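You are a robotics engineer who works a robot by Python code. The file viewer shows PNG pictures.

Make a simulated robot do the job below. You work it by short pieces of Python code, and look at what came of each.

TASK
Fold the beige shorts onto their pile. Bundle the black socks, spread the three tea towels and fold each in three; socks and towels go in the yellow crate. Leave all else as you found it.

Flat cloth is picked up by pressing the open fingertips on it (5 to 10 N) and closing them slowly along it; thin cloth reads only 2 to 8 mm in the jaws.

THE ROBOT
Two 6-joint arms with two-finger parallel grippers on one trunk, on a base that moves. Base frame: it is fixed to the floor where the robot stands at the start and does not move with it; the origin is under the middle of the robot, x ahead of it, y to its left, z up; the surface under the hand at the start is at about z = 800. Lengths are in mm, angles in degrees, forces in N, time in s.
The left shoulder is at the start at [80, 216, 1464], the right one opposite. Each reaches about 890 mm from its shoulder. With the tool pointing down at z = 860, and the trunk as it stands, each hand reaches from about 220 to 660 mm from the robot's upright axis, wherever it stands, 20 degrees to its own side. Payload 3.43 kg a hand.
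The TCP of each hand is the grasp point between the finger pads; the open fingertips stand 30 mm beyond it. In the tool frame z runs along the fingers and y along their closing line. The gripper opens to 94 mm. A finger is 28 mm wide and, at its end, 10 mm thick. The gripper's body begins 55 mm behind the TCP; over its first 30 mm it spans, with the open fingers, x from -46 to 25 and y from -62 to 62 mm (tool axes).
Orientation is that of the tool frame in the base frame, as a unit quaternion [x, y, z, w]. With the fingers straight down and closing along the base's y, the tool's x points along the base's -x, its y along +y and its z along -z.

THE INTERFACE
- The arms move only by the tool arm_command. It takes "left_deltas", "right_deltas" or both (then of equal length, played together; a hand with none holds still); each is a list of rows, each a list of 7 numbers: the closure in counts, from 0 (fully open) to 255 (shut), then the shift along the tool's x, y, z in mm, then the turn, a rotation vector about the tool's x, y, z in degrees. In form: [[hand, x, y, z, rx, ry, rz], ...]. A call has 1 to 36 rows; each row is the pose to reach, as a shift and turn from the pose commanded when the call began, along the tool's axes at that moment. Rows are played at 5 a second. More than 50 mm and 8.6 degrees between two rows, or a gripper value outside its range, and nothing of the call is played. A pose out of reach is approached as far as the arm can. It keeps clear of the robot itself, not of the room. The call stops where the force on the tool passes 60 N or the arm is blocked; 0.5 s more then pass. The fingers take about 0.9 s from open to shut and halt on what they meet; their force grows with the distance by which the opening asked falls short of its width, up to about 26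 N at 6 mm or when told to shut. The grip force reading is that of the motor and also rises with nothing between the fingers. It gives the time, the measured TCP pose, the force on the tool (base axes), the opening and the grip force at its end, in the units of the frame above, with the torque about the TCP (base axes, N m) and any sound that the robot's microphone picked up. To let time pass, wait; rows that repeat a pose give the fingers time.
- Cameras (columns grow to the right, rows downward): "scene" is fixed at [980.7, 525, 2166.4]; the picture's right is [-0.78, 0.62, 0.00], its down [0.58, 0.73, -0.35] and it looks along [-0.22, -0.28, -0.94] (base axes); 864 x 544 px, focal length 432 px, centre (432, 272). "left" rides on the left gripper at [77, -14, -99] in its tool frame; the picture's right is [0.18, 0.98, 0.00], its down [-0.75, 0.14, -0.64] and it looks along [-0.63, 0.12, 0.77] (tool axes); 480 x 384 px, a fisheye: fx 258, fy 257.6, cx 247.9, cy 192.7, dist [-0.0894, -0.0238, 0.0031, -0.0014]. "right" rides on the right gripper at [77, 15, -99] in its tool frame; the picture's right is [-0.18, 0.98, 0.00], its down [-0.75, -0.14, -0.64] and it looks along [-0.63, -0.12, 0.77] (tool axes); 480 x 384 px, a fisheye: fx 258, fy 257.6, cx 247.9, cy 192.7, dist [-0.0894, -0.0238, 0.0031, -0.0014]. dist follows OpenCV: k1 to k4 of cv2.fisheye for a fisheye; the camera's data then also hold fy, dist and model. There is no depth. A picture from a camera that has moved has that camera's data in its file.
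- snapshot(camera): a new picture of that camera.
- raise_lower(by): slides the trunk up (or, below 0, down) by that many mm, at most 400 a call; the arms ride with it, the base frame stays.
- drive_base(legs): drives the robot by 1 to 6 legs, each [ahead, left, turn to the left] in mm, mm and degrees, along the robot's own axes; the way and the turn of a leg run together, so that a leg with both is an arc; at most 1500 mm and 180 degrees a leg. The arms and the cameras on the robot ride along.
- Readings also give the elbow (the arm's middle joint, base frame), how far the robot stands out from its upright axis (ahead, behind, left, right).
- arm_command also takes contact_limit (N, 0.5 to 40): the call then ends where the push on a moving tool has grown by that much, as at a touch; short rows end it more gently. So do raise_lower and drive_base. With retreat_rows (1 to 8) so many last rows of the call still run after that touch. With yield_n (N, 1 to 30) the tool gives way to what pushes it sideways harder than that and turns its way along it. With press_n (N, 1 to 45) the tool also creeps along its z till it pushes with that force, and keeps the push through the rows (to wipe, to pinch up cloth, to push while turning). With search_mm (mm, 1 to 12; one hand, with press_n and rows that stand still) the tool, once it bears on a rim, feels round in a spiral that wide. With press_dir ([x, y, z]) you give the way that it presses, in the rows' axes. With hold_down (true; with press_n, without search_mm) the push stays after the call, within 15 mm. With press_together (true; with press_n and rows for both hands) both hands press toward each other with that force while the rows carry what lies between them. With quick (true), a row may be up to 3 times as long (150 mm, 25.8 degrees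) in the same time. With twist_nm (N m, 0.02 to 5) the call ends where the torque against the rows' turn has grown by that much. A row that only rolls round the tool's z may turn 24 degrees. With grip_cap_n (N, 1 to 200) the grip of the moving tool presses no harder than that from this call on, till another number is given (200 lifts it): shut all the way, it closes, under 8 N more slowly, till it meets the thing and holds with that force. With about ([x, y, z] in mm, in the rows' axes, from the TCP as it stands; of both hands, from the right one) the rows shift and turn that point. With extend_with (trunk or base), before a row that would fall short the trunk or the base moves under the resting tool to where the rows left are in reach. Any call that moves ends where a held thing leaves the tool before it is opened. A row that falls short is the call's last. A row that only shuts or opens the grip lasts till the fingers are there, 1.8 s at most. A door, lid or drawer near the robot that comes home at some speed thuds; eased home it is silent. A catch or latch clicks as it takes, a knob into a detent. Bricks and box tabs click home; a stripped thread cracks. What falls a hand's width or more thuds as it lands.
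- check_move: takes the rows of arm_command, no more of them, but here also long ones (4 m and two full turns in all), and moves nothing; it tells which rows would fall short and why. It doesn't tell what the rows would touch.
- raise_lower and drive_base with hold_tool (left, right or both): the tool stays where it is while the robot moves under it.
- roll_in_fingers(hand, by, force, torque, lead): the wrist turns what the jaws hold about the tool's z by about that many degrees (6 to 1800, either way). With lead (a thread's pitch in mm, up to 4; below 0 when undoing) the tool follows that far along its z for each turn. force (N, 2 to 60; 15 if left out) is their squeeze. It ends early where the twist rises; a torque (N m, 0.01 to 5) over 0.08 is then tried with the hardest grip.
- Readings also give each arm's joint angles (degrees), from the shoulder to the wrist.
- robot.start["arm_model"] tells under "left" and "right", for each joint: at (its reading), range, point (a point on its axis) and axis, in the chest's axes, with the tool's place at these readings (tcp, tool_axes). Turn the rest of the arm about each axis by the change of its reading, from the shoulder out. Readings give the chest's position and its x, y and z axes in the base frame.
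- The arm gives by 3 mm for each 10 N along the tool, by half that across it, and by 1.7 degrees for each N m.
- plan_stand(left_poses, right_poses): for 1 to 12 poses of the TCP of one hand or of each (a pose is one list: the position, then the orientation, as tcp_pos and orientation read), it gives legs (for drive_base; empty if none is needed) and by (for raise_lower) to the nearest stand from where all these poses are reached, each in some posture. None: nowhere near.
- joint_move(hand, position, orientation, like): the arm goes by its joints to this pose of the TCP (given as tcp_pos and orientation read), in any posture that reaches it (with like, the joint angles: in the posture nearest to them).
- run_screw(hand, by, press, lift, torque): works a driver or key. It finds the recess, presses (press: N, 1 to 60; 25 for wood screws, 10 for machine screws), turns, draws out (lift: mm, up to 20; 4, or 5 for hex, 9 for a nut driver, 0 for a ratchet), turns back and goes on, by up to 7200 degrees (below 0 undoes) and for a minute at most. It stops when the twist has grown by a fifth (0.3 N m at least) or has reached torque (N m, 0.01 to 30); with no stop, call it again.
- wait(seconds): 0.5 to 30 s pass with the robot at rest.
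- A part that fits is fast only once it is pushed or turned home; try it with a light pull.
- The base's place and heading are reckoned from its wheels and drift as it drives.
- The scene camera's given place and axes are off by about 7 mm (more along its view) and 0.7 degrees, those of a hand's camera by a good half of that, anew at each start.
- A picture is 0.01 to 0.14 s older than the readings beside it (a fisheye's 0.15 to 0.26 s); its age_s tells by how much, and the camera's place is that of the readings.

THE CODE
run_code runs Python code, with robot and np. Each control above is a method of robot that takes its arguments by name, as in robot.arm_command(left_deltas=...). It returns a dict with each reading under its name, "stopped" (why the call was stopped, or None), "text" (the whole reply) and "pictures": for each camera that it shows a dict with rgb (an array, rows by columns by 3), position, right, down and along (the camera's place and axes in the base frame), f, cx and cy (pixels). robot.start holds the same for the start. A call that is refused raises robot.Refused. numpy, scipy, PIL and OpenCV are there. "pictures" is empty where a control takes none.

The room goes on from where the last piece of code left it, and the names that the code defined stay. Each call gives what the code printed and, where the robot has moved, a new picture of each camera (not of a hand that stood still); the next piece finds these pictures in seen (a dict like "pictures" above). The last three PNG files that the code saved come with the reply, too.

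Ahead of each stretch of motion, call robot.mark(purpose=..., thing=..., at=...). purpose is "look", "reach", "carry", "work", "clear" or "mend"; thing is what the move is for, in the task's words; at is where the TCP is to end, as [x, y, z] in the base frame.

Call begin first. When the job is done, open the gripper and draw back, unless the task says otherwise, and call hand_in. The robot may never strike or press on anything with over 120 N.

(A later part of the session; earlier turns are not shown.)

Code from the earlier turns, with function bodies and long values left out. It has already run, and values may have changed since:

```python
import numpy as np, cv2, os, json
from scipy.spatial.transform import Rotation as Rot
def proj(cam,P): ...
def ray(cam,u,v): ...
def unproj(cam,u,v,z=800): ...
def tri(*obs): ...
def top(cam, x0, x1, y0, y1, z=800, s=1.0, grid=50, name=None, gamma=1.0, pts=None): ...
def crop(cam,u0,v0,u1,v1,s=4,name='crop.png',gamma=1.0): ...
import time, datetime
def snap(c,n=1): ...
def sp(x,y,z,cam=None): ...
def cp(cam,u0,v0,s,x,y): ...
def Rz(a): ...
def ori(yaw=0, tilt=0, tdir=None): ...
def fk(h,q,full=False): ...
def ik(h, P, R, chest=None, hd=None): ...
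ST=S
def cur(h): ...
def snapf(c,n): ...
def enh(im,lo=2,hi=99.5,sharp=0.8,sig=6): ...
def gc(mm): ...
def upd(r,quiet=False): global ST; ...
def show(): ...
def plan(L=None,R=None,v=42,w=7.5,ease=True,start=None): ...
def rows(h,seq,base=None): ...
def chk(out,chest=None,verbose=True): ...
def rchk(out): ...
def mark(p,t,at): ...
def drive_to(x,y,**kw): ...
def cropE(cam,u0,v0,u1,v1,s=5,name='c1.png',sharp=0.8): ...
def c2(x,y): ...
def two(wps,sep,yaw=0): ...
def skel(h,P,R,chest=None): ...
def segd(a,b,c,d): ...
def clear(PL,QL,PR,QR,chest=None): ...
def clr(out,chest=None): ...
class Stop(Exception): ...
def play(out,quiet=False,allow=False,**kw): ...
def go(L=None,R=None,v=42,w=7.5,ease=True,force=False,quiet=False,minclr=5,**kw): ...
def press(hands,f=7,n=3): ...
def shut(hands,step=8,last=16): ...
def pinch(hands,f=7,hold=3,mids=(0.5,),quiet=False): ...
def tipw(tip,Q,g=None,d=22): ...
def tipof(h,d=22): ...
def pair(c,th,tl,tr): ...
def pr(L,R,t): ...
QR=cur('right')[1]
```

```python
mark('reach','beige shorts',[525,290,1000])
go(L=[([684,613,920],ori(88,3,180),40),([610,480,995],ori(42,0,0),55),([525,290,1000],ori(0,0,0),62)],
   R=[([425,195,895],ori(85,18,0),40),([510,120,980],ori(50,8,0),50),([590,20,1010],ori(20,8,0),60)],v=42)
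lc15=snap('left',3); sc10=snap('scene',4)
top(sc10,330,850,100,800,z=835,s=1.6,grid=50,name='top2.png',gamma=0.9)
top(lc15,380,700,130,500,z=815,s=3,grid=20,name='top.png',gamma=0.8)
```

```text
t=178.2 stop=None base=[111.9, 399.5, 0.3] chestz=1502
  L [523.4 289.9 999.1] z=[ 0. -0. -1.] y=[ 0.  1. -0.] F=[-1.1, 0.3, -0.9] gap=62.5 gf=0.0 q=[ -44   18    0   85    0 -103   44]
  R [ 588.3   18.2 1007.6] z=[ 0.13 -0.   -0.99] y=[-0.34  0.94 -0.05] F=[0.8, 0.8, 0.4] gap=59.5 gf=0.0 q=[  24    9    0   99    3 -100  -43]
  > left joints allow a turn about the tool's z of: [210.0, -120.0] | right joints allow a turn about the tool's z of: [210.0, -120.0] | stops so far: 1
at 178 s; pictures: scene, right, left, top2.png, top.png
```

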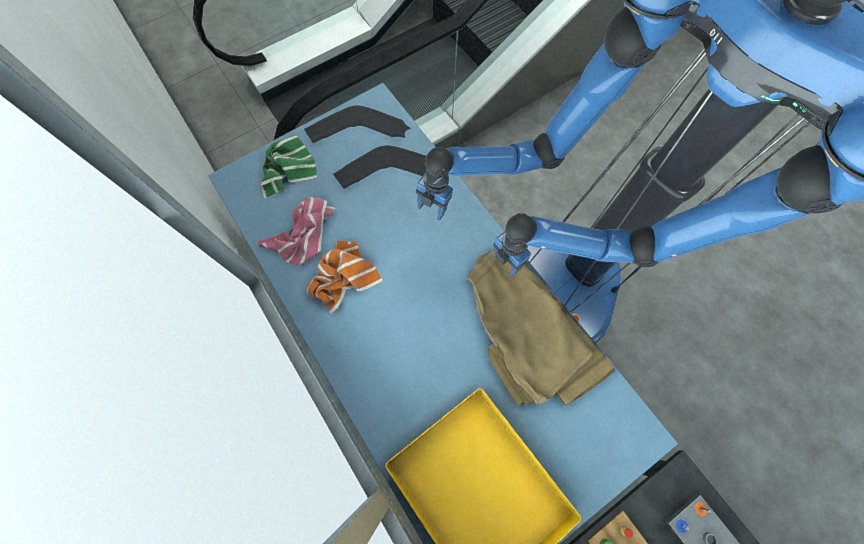

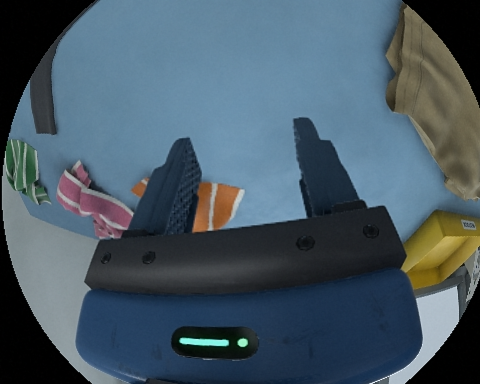

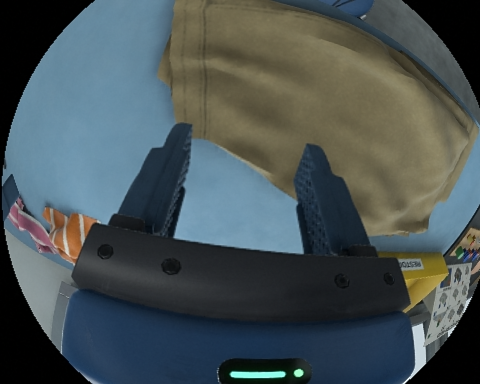

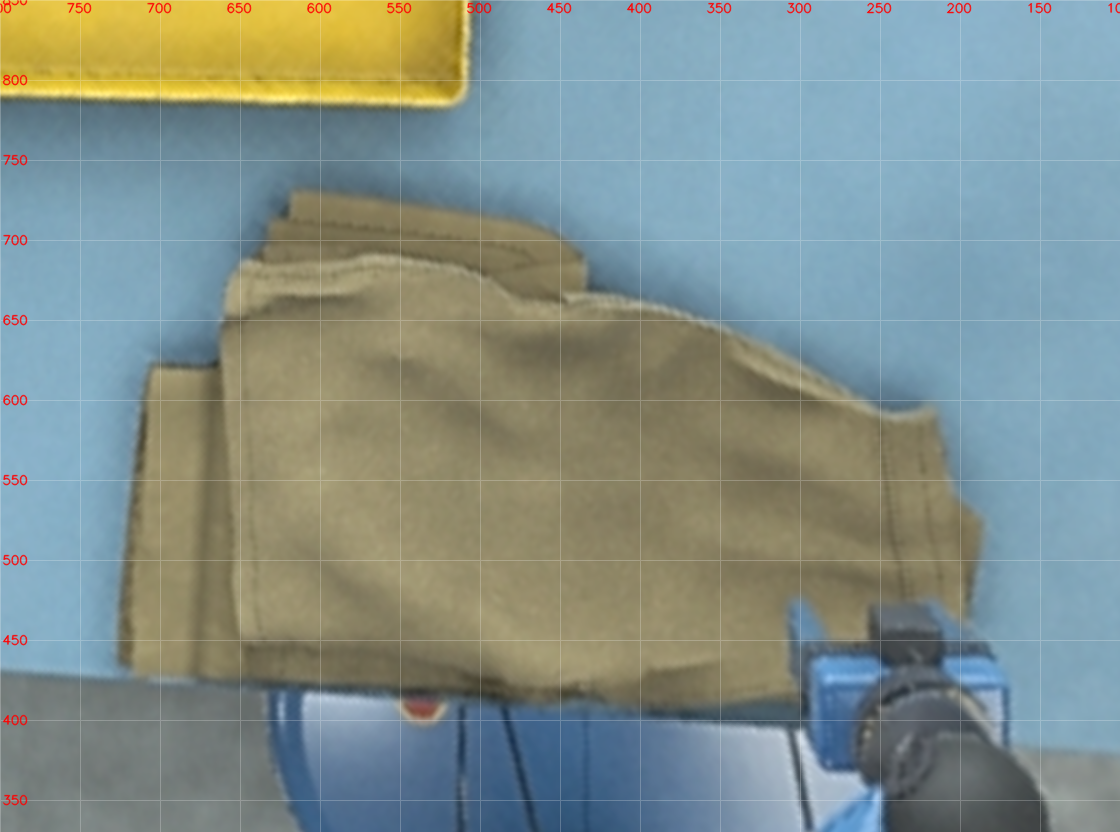

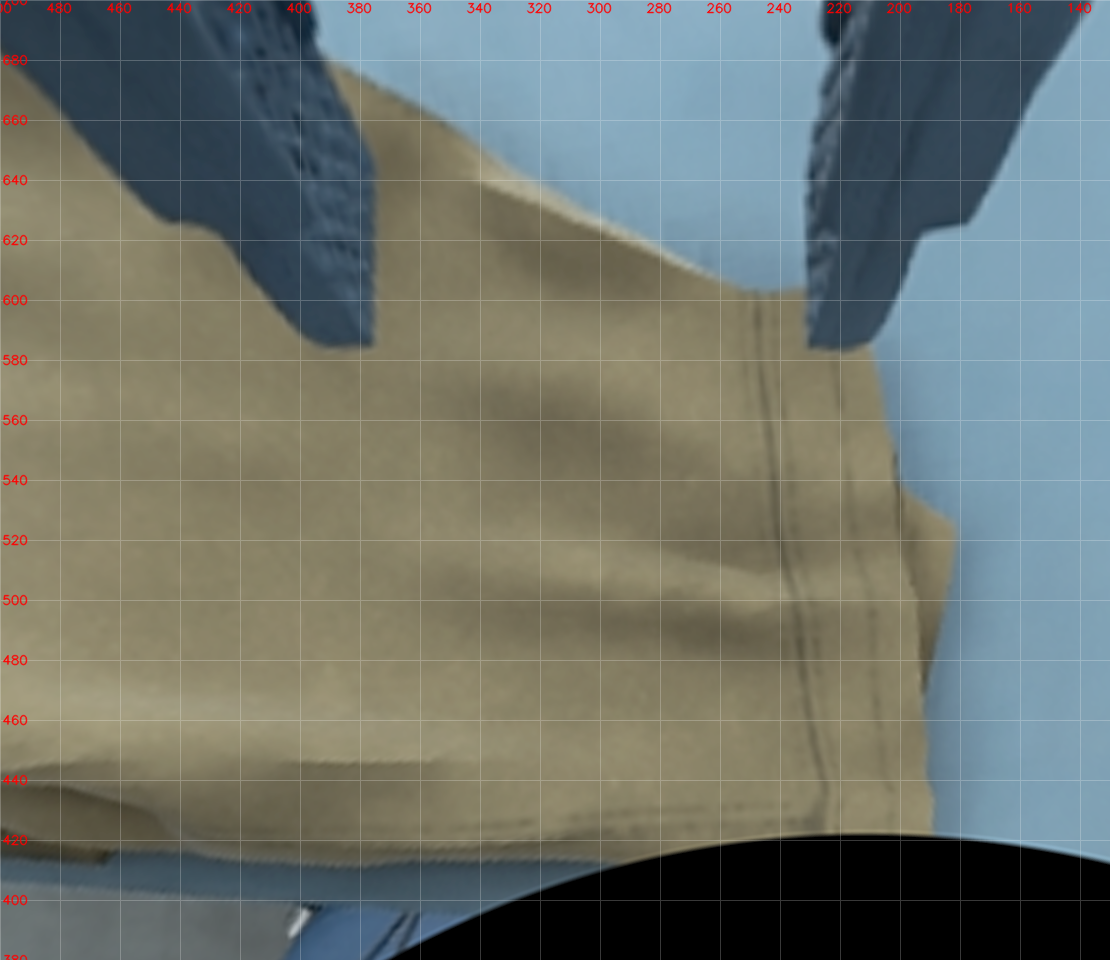

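```python
def oy(t,yaw=0,fw=0):
    # lean the fingertips toward +y by t (toward -y if negative), after a forward lean fw
    return Rot.from_rotvec([np.radians(t),0,0]).as_matrix()@ori(yaw,fw,0)
print(oy(20)[:,2])
ch=np.array(ST['chest position'])-[0,0,55]
FL=[((507,250,900),10,4),((511,350,982),0,10),((516,460,1005),-18,12),((521,570,962),-38,8),((525,645,895),-50,4),((526,665,866),-55,3)]
for p,t,fw in [((505,207,808),8,0)]+FL:
    w=tipw(p,oy(t,0,fw)); print(p,ik('left',w[0],w[1],ch))
mark('reach','beige shorts',[505,203,842])
go(L=[tipw((505,208,925),oy(8),60,30)],v=30,quiet=True)
upd(robot.raise_lower(by=-55),True)
go(L=[tipw((505,207,813),oy(8),60,30)],v=18)
cropE(snap('left',2),60,20,420,260,3,'c1.png',0.6)
```

```text
[ 0.          0.34202014 -0.93969262]
(505, 207, 808) {'q1': -55, 'q2': 43, 'q4': 20, 'roll': -5, 'pitch': -70, 'spin': 56, 'D': 682, 'ok': False}
(507, 250, 900) {'q1': -54, 'q2': 25, 'q4': 70, 'roll': -9, 'pitch': -100, 'spin': 52, 'D': 601, 'ok': True}
(511, 350, 982) {'q1': -43, 'q2': 8, 'q4': 109, 'roll': -7, 'pitch': -110, 'spin': 40, 'D': 457, 'ok': True}
(516, 460, 1005) {'q1': -18, 'q2': -5, 'q4': 127, 'roll': 14, 'pitch': -104, 'spin': 24, 'D': 374, 'ok': True}
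(521, 570, 962) {'q1': 17, 'q2': -6, 'q4': 113, 'roll': 40, 'pitch': -106, 'spin': -3, 'D': 441, 'ok': True}
(525, 645, 895) {'q1': 32, 'q2': 4, 'q4': 84, 'roll': 46, 'pitch': -109, 'spin': -23, 'D': 556, 'ok': True}
(526, 665, 866) {'q1': 36, 'q2': 10, 'q4': 69, 'roll': 47, 'pitch': -108, 'spin': -31, 'D': 604, 'ok': True}
t=182.6 stop=None base=[111.9, 399.5, 0.3] chestz=1448
  L [505.1 203.  841.9] z=[-0.    0.14 -0.99] y=[-0.01  0.99  0.14] F=[-1.7, 0.6, 0.5] gap=59.5 gf=0.0 q=[-54  39   0  32  -5 -77  56]
  R [588.   18.4 952.3] z=[ 0.13 -0.   -0.99] y=[-0.34  0.94 -0.05] F=[-0.1, -0.8, 0.0] gap=59.5 gf=0.1 q=[  24    9    0   99    3 -100  -43]
  > left joints allow a turn about the tool's z of: [220.0, -110.0] | stops so far: 1
at 183 s; pictures: scene, right, left, c1.png
```

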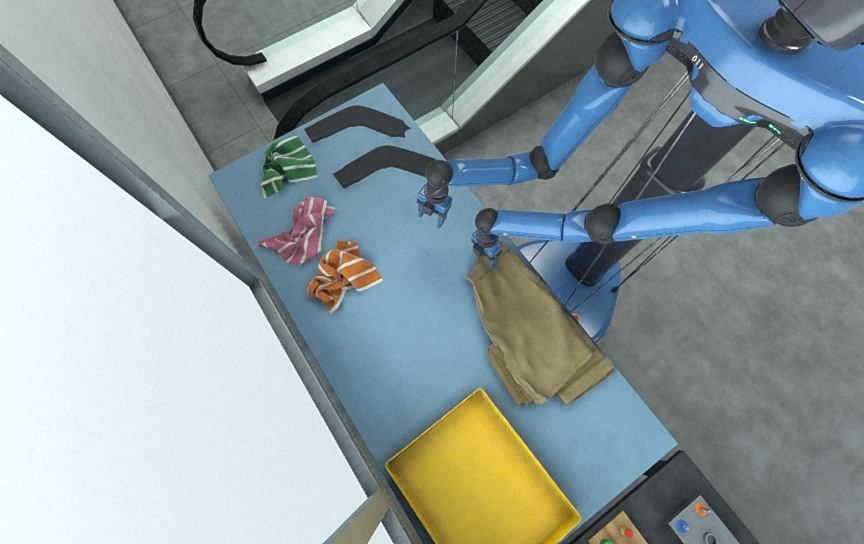

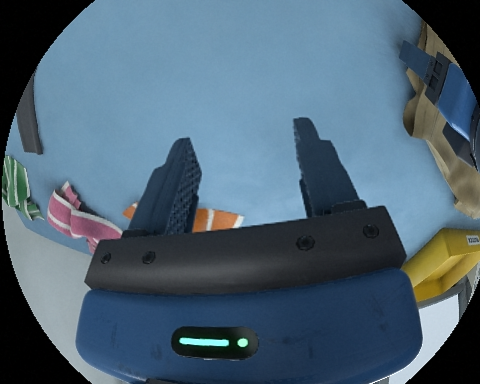

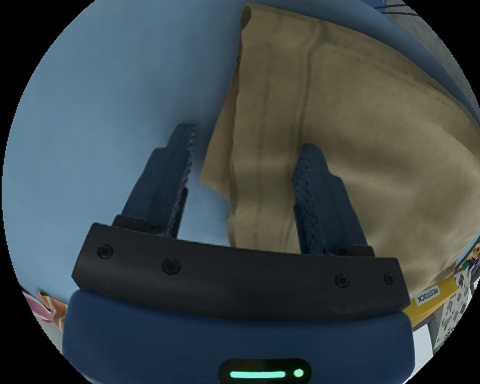

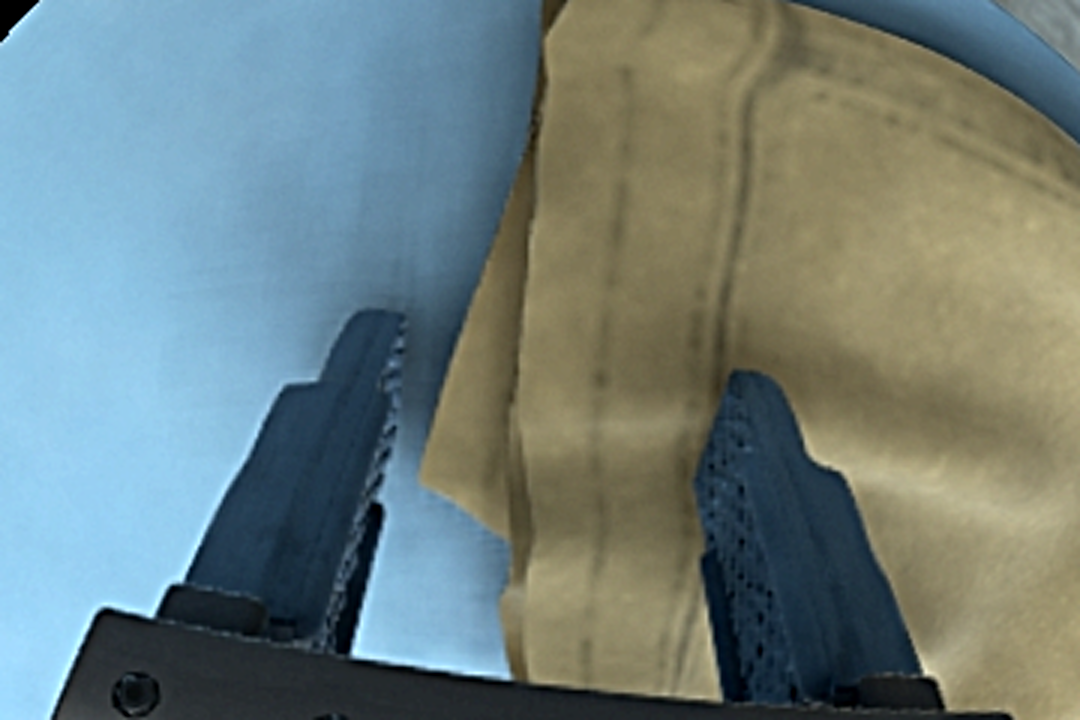

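```python
pinch(['left'],7,hold=5)
cropE(snap('left',2),60,20,420,260,3,'c1.png',0.6)
```

```text
t=187.2 stop=None base=[111.9, 399.5, 0.3] chestz=1448
  L [505.5 202.5 837.2] z=[-0.    0.14 -0.99] y=[-0.    0.99  0.14] F=[0.7, 0.1, 10.1] gap=8.5 gf=23.4 q=[-54  41   0  26  -5 -74  56]
  R [587.1  18.7 952.6] z=[ 0.14 -0.   -0.99] y=[-0.34  0.94 -0.05] F=[-0.4, 0.5, 0.2] gap=59.5 gf=0.0 q=[  24    9    0   99    3 -100  -43]
  > left joints allow a turn about the tool's z of: [220.0, -110.0] | stops so far: 1
at 187 s; pictures: scene, left, c1.png
```

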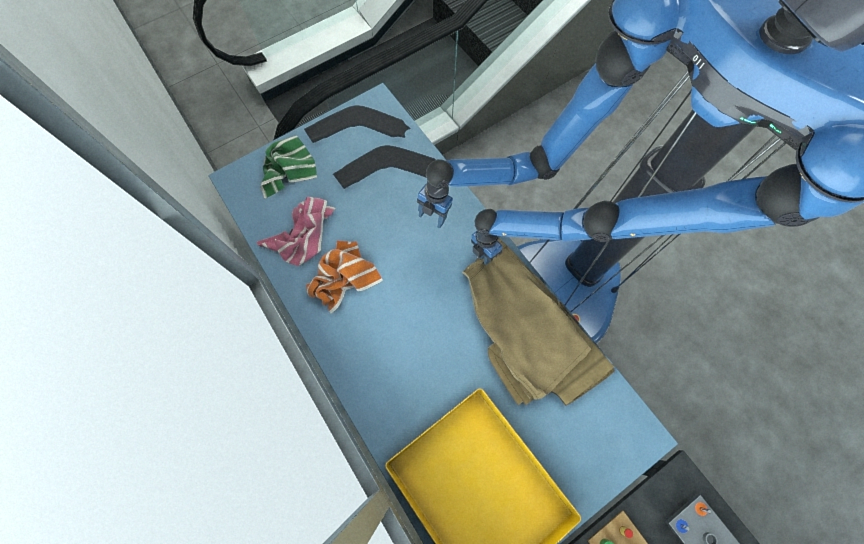

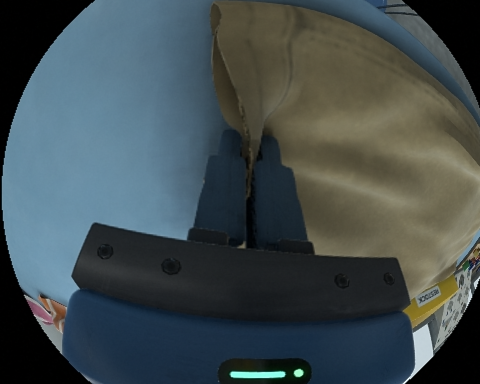

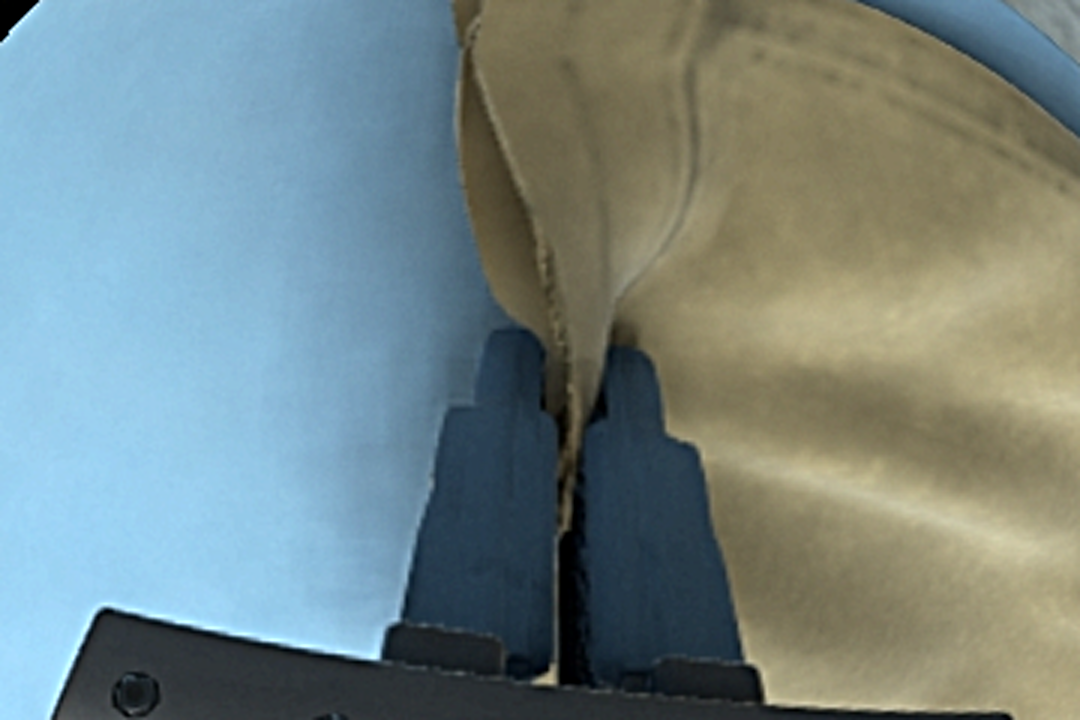

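```python
FL=[((507,255,895),10,4),((511,355,975),0,10),((516,460,995),-18,12),((521,560,955),-38,8),((525,632,885),-52,4)]
mark('work','beige shorts',[525,650,900])
go(L=[tipw(p,oy(t,0,fw),None,26) for p,t,fw in FL],v=30,w=5)
top(snap('scene',3),330,850,300,850,z=850,s=2,grid=50,name='top2.png',gamma=0.9)
cropE(snap('left',2),0,0,420,260,3,'c1.png',0.6)
```

```text
t=192.0 stop=None base=[111.9, 399.5, 0.3] chestz=1448
  L [522.4 654.5 897. ] z=[ 0.07 -0.79 -0.61] y=[ 0.    0.61 -0.79] F=[2.4, -2.4, 1.2] gap=6.8 gf=18.7 q=[  32    4    0   80   48 -108  -25]
  R [588.   18.5 952.2] z=[ 0.13 -0.   -0.99] y=[-0.34  0.94 -0.05] F=[-0.8, 2.2, 0.2] gap=59.5 gf=0.2 q=[  24    9    0   99    3 -100  -43]
  > left joints allow a turn about the tool's z of: [140.0, -190.0] | stops so far: 1
at 192 s; pictures: scene, left, top2.png, c1.png
```

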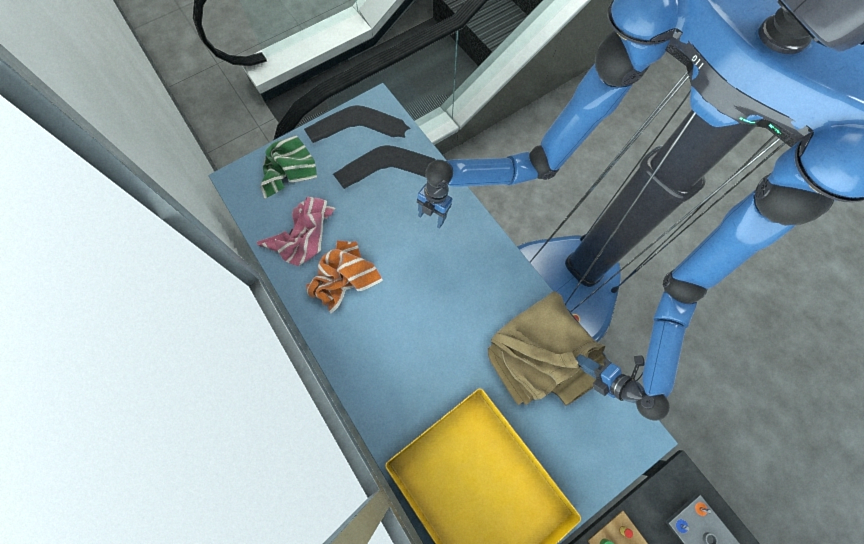

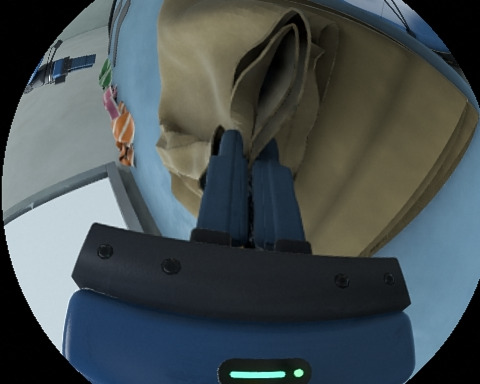

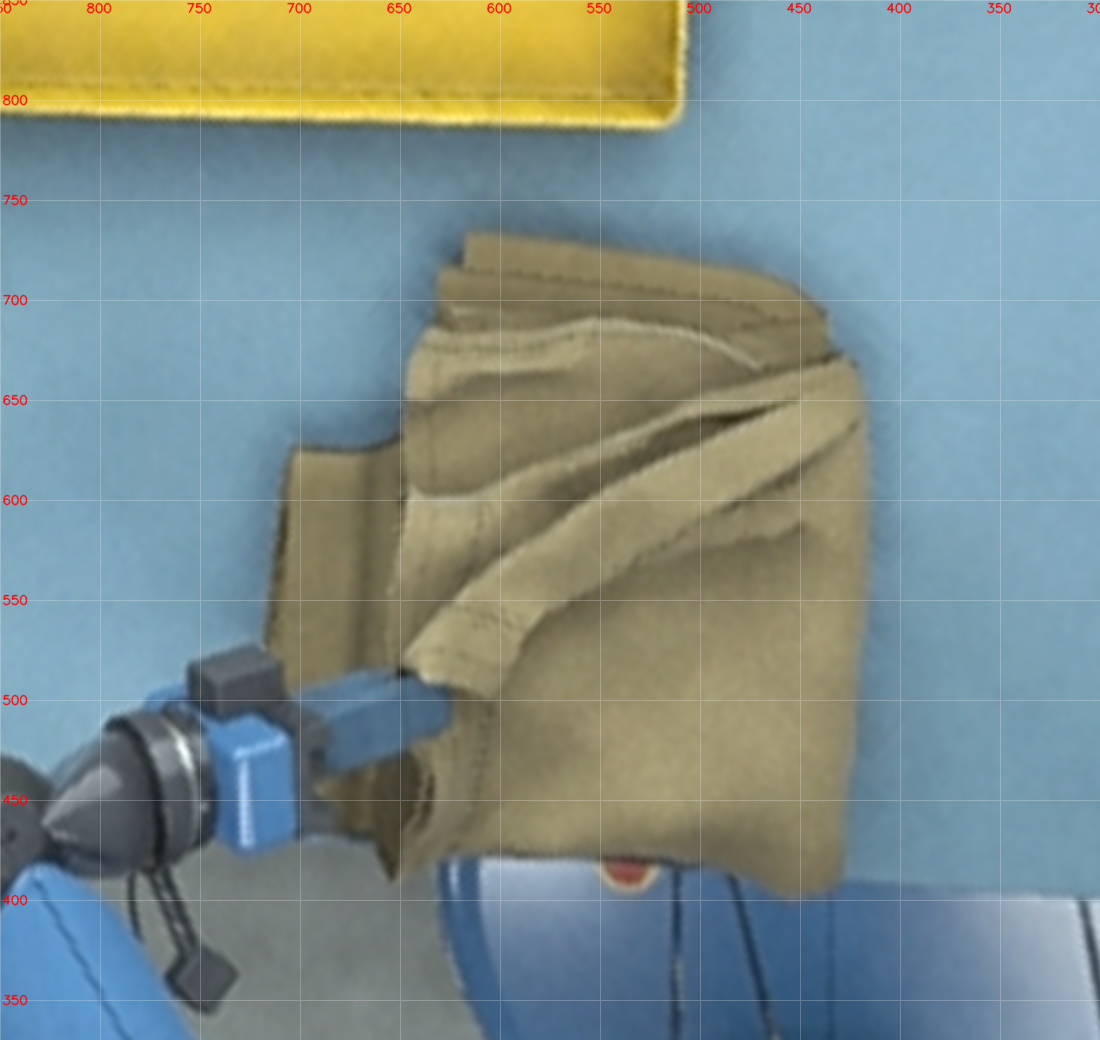

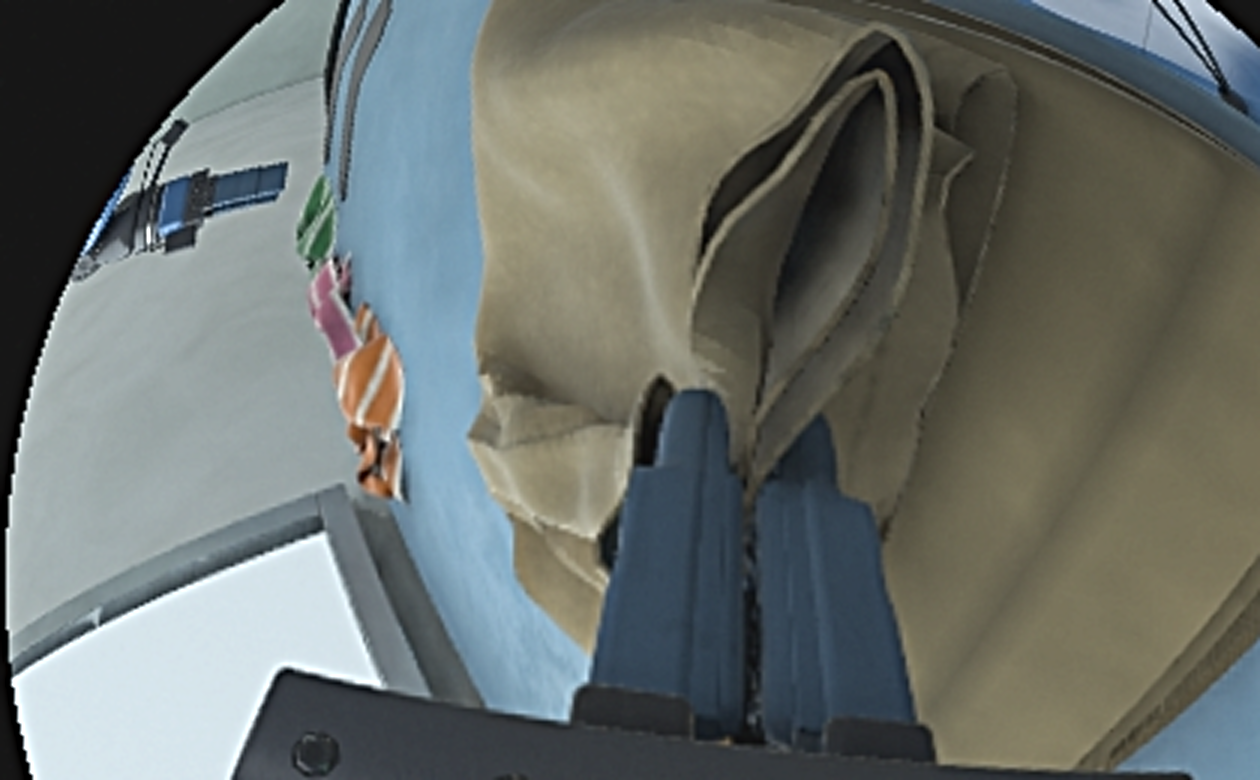

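```python
mark('work','beige shorts',[531,695,875])
go(L=[tipw((532,674,862),oy(-55,0,3),None,26)],v=14,w=5,quiet=True)
mark('clear','beige shorts',[545,700,985])
go(L=[(None,None,26)],ease=False,quiet=True)
go(L=[tipw((533,712,895),oy(-52,0,3),30,26),([555,720,985],oy(-22,20,0),44),([570,680,1000],ori(45),44)],v=32)
sc11=snap('scene',4); lc16=snap('left',3)
top(sc11,330,850,300,850,z=850,s=2,grid=50,name='top2.png',gamma=0.9)
top(lc16,390,760,400,760,z=858,s=3,grid=20,name='top.png',gamma=0.8)
```

```text
ik left 2 [532. 732. 921.] {'q1': 39, 'q2': 12, 'q4': 76, 'roll': 43, 'pitch': -114, 'spin': -26, 'D': 581, 'ok': False}
  ik left 3 [536. 731. 939.] {'q1': 37, 'q2': 10, 'q4': 85, 'roll': 39, 'pitch': -115, 'spin': -19, 'D': 553, 'ok': False}
  ik left 4 [541. 729. 956.] {'q1': 34, 'q2': 10, 'q4': 91, 'roll': 36, 'pitch': -116, 'spin': -12, 'D': 530, 'ok': False}
  ik left 5 [547. 726. 971.] {'q1': 31, 'q2': 9, 'q4': 96, 'roll': 31, 'pitch': -117, 'spin': -5, 'D': 510, 'ok': False}
  ik left 6 [553. 722. 981.] {'q1': 28, 'q2': 10, 'q4': 100, 'roll': 26, 'pitch': -118, 'spin': 1, 'D': 497, 'ok': False}
  ik left 7 [557. 718. 987.] {'q1': 25, 'q2': 9, 'q4': 102, 'roll': 21, 'pitch': -118, 'spin': 6, 'D': 485, 'ok': False}
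  ik left 8 [560. 712. 992.] {'q1': 22, 'q2': 9, 'q4': 105, 'roll': 16, 'pitch': -118, 'spin': 13, 'D': 474, 'ok': False}
  ik left 9 [564. 703. 996.] {'q1': 18, 'q2': 8, 'q4': 107, 'roll': 12, 'pitch': -117, 'spin': 20, 'D': 464, 'ok': False}
  ik left 10 [567. 694. 999.] {'q1': 14, 'q2': 8, 'q4': 109, 'roll': 7, 'pitch': -117, 'spin': 27, 'D': 459, 'ok': False}
  ik left 11 [ 569.  684. 1000.] {'q1': 11, 'q2': 8, 'q4': 109, 'roll': 2, 'pitch': -117, 'spin': 33, 'D': 457, 'ok': False}
  ik left 12 [ 570.  680. 1000.] {'q1': 9, 'q2': 8, 'q4': 109, 'roll': 0, 'pitch': -117, 'spin': 35, 'D': 457, 'ok': False}
Traceback (most recent call last):
  File "code70", line 6, in <module>
    go(L=[tipw((533,712,895),oy(-52,0,3),30,26),([555,720,985],oy(-22,20,0),44),([570,680,1000],ori(45),44)],v=32)
    ~~^^^^^^^^^^^^^^^^^^^^^^^^^^^^^^^^^^^^^^^^^^^^^^^^^^^^^^^^^^^^^^^^^^^^^^^^^^^^^^^^^^^^^^^^^^^^^^^^^^^^^^^^^^^^
  File "code45", line 12, in go
    if not chk(out): raise Stop('ik')
                     ^^^^^^^^^^^^^^^^
Stop: ik
at 194 s; pictures: scene, left
```

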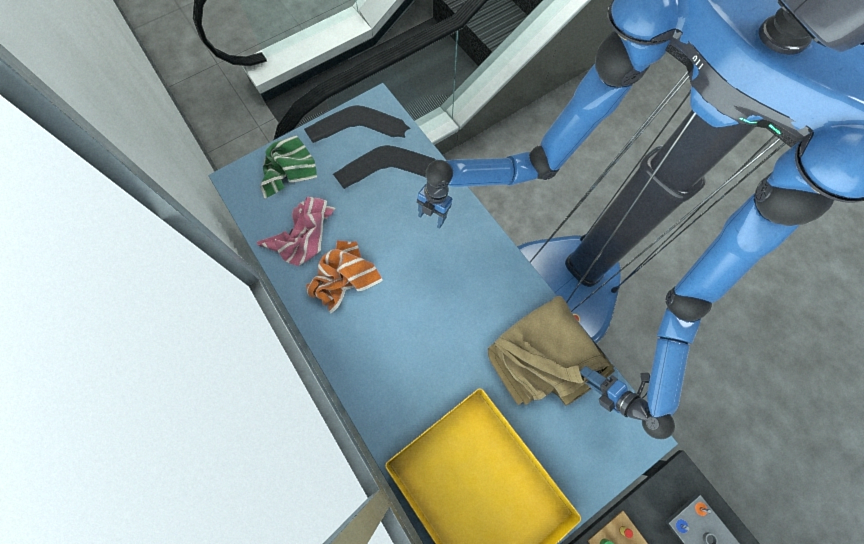

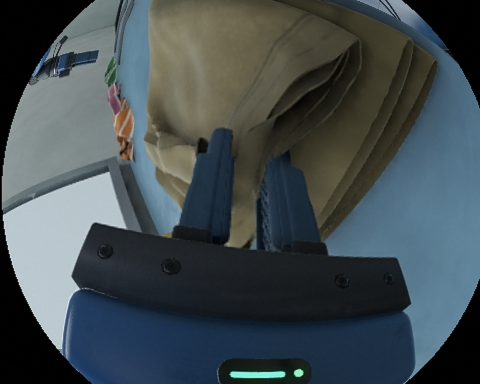

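```python
mark('clear','beige shorts',[560,660,975])
go(L=[tipw((533,722,880),oy(-50,0,5),30,26),([545,738,945],oy(-25,20,12),40),([560,690,975],oy(-5,70,8),44),([560,665,965],ori(110,4,0),44)],v=32)
sc11=snap('scene',4); lc16=snap('left',3)
top(sc11,330,850,300,850,z=850,s=2,grid=50,name='top2.png',gamma=0.9)
top(lc16,390,760,400,760,z=858,s=3,grid=20,name='top.png',gamma=0.8)
```

```text
t=198.9 stop=None base=[111.9, 399.5, 0.3] chestz=1448
  L [559.2 664.6 965. ] z=[ 0.07  0.   -1.  ] y=[-0.94 -0.34 -0.07] F=[-0.3, 0.0, -0.1] gap=44.7 gf=0.1 q=[   8    2    0  110    0 -108  102]
  R [588.   18.5 952.2] z=[ 0.13 -0.   -0.99] y=[-0.34  0.94 -0.05] F=[0.0, 1.0, 0.8] gap=59.5 gf=0.0 q=[  24    9    0   99    3 -100  -43]
  > left joints allow a turn about the tool's z of: [270.0, -70.0] | stops so far: 1
at 199 s; pictures: scene, left, top2.png, top.png
```

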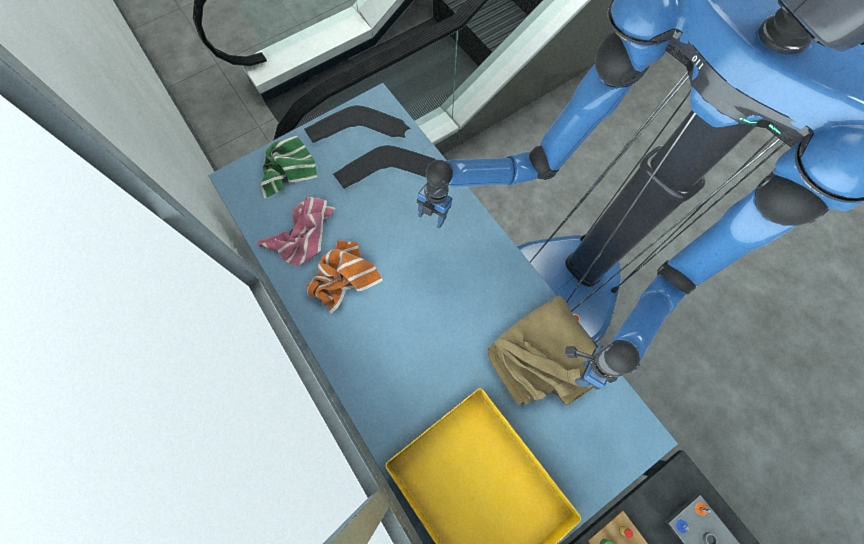

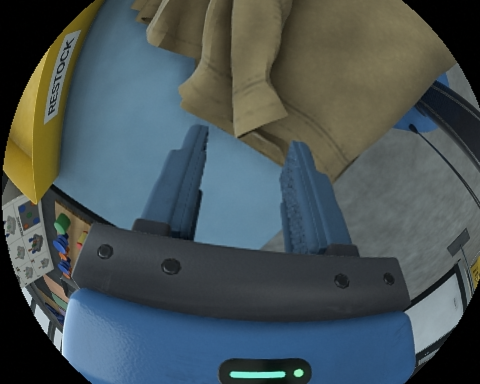

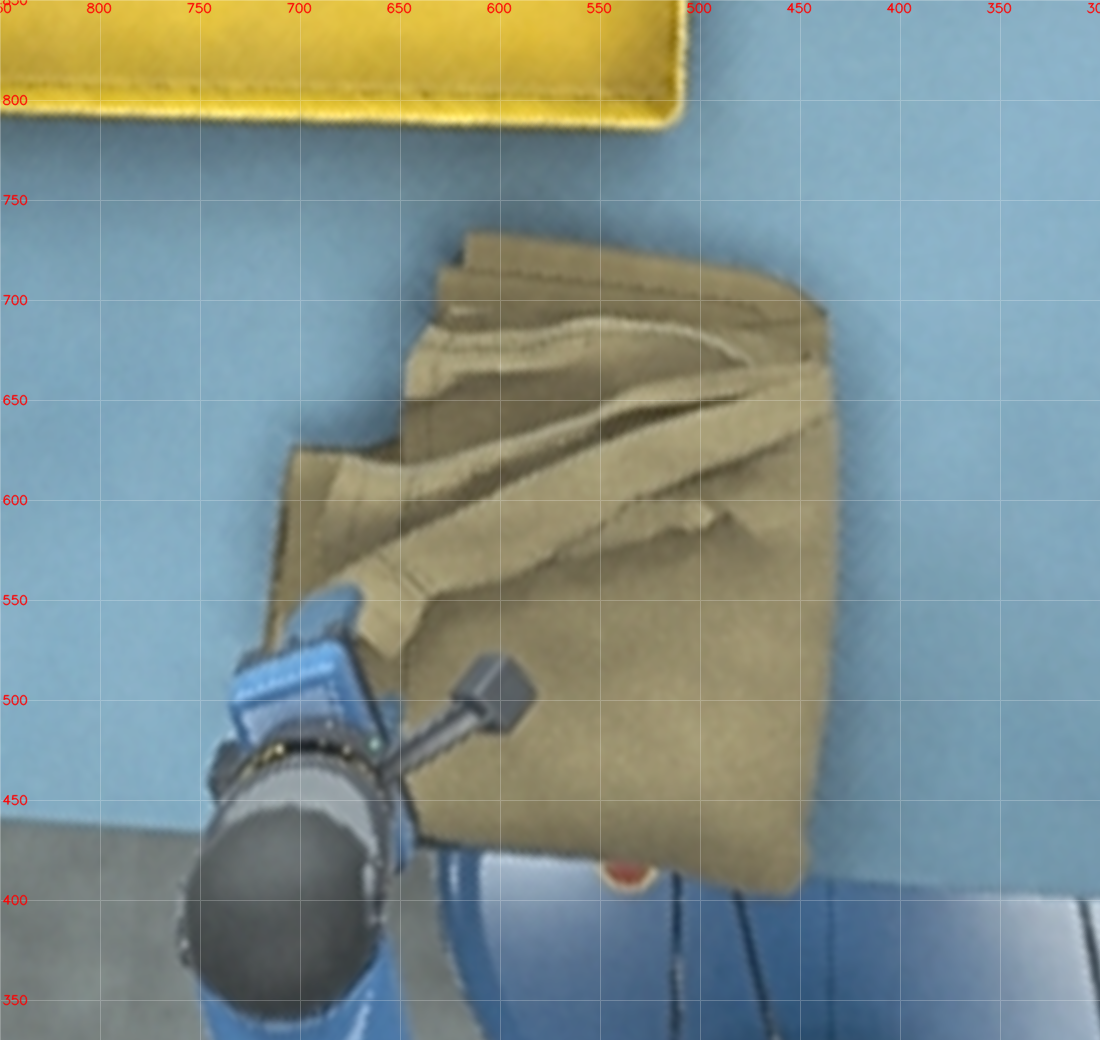

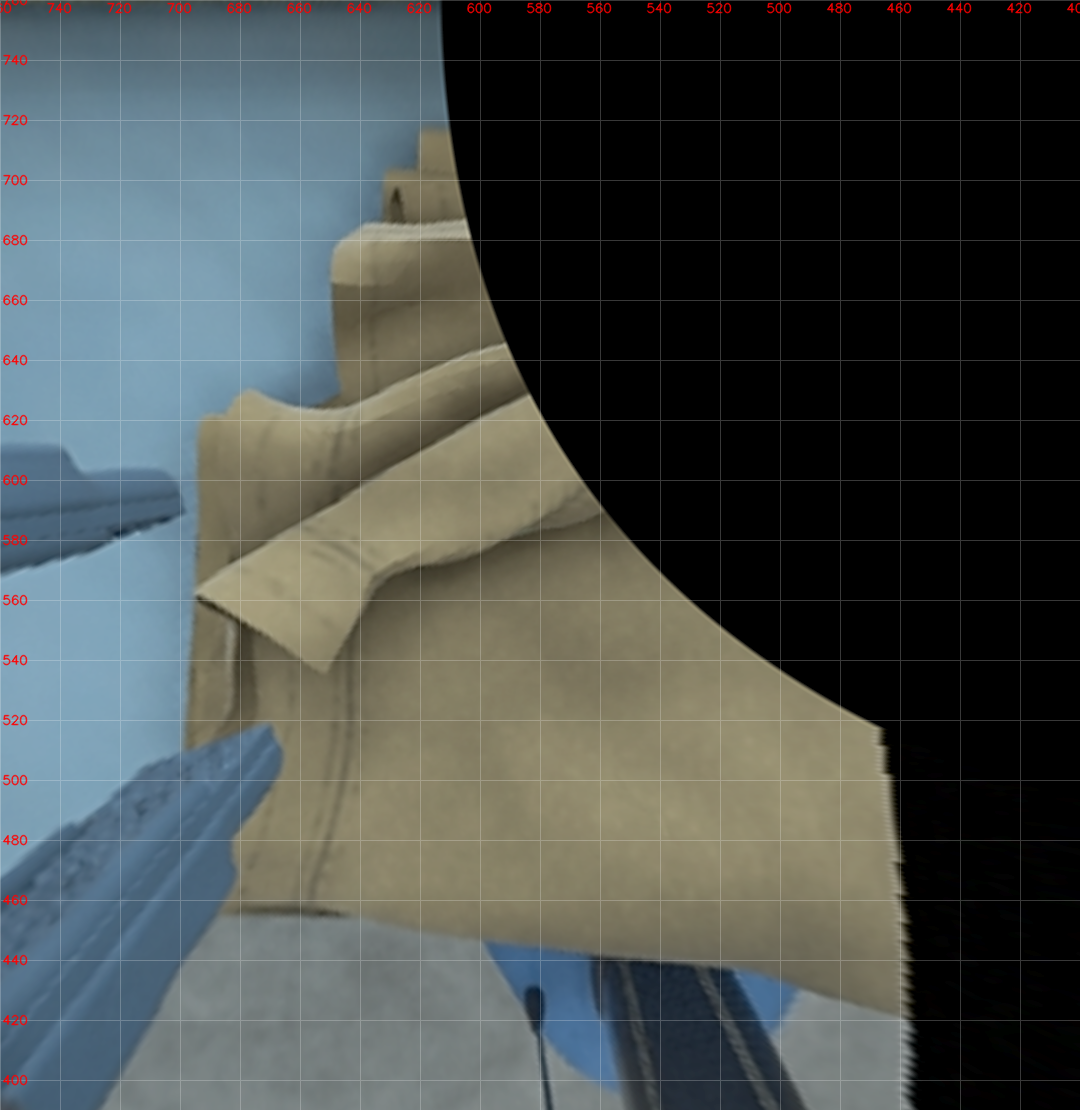

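```python
mark('reach','beige shorts',[533,617,880])
go(L=[([538,628,935],ori(45),60),([533,617,881],ori(28),60)],v=[35,18])
cropE(snap('left',2),60,20,420,260,3,'c1.png',0.6)
```

```text
t=202.1 stop=None base=[111.9, 399.5, 0.3] chestz=1448
  L [532.6 616.9 881.1] z=[-0.   -0.01 -1.  ] y=[-0.47  0.88 -0.  ] F=[-0.6, 1.4, -0.3] gap=59.7 gf=0.0 q=[  0  -2   0  99   0 -97  28]
  R [588.   18.5 952.2] z=[ 0.13 -0.   -0.99] y=[-0.34  0.94 -0.05] F=[0.0, 1.0, 0.8] gap=59.5 gf=0.2 q=[  24    9    0   99    3 -100  -43]
  > left joints allow a turn about the tool's z of: [200.0, -140.0] | stops so far: 1
at 202 s; pictures: scene, left, c1.png
```

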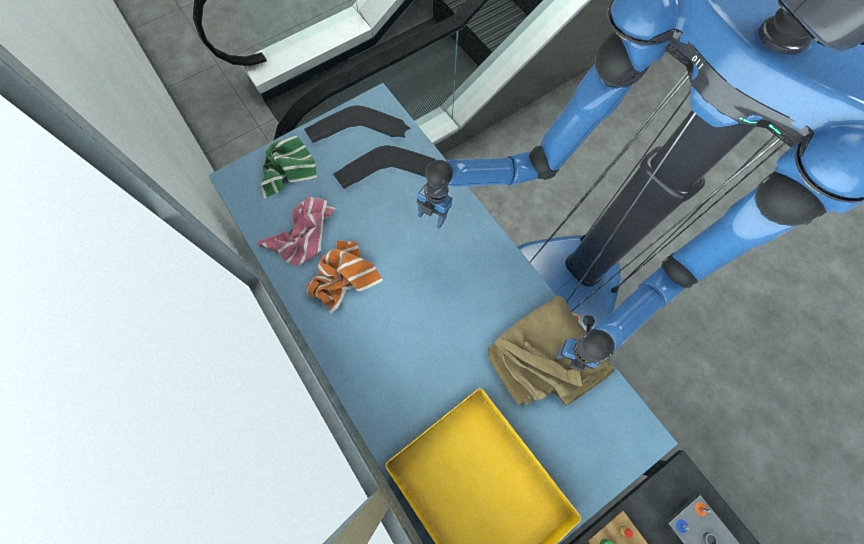

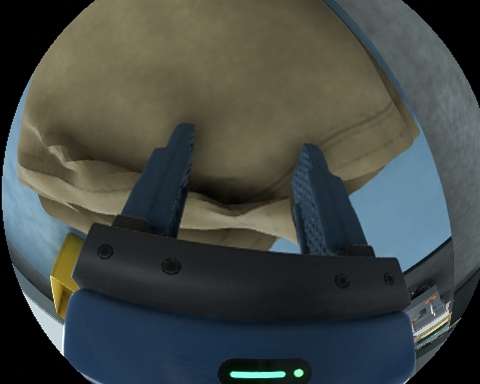

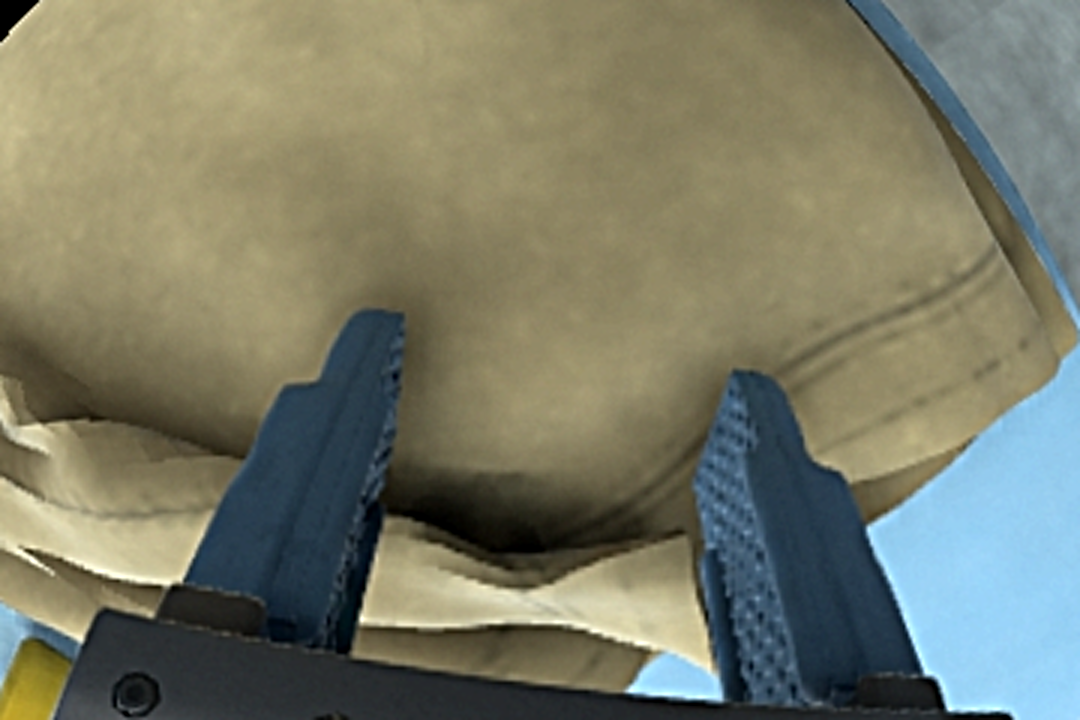

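```python
mark('work','beige shorts',[612,645,884])
go(L=[([570,628,879],None,None),([612,643,882],None,None),([632,648,915],None,None),([625,600,985],ori(15,8,0),None)],v=[12,12,20,35])
sc11=snap('scene',4); lc16=snap('left',3)
top(sc11,330,850,300,850,z=850,s=2,grid=50,name='top2.png',gamma=0.9)
cropE(lc16,60,0,460,240,3,'c1.png',0.6)
```

```text
t=205.1 stop=None base=[111.9, 399.5, 0.3] chestz=1448
  L [624.4 599.3 985.3] z=[ 0.14  0.   -0.99] y=[-0.26  0.97 -0.03] F=[-0.7, -0.1, -0.3] gap=59.7 gf=0.0 q=[  -2   10    0  103    0 -105   17]
  R [587.9  18.4 952.3] z=[ 0.13 -0.   -0.99] y=[-0.34  0.94 -0.05] F=[-1.0, 1.1, 0.6] gap=59.5 gf=0.0 q=[  24    9    0   99    3 -100  -43]
  > left joints allow a turn about the tool's z of: [190.0, -150.0] | stops so far: 1
at 205 s; pictures: scene, left, top2.png, c1.png
```

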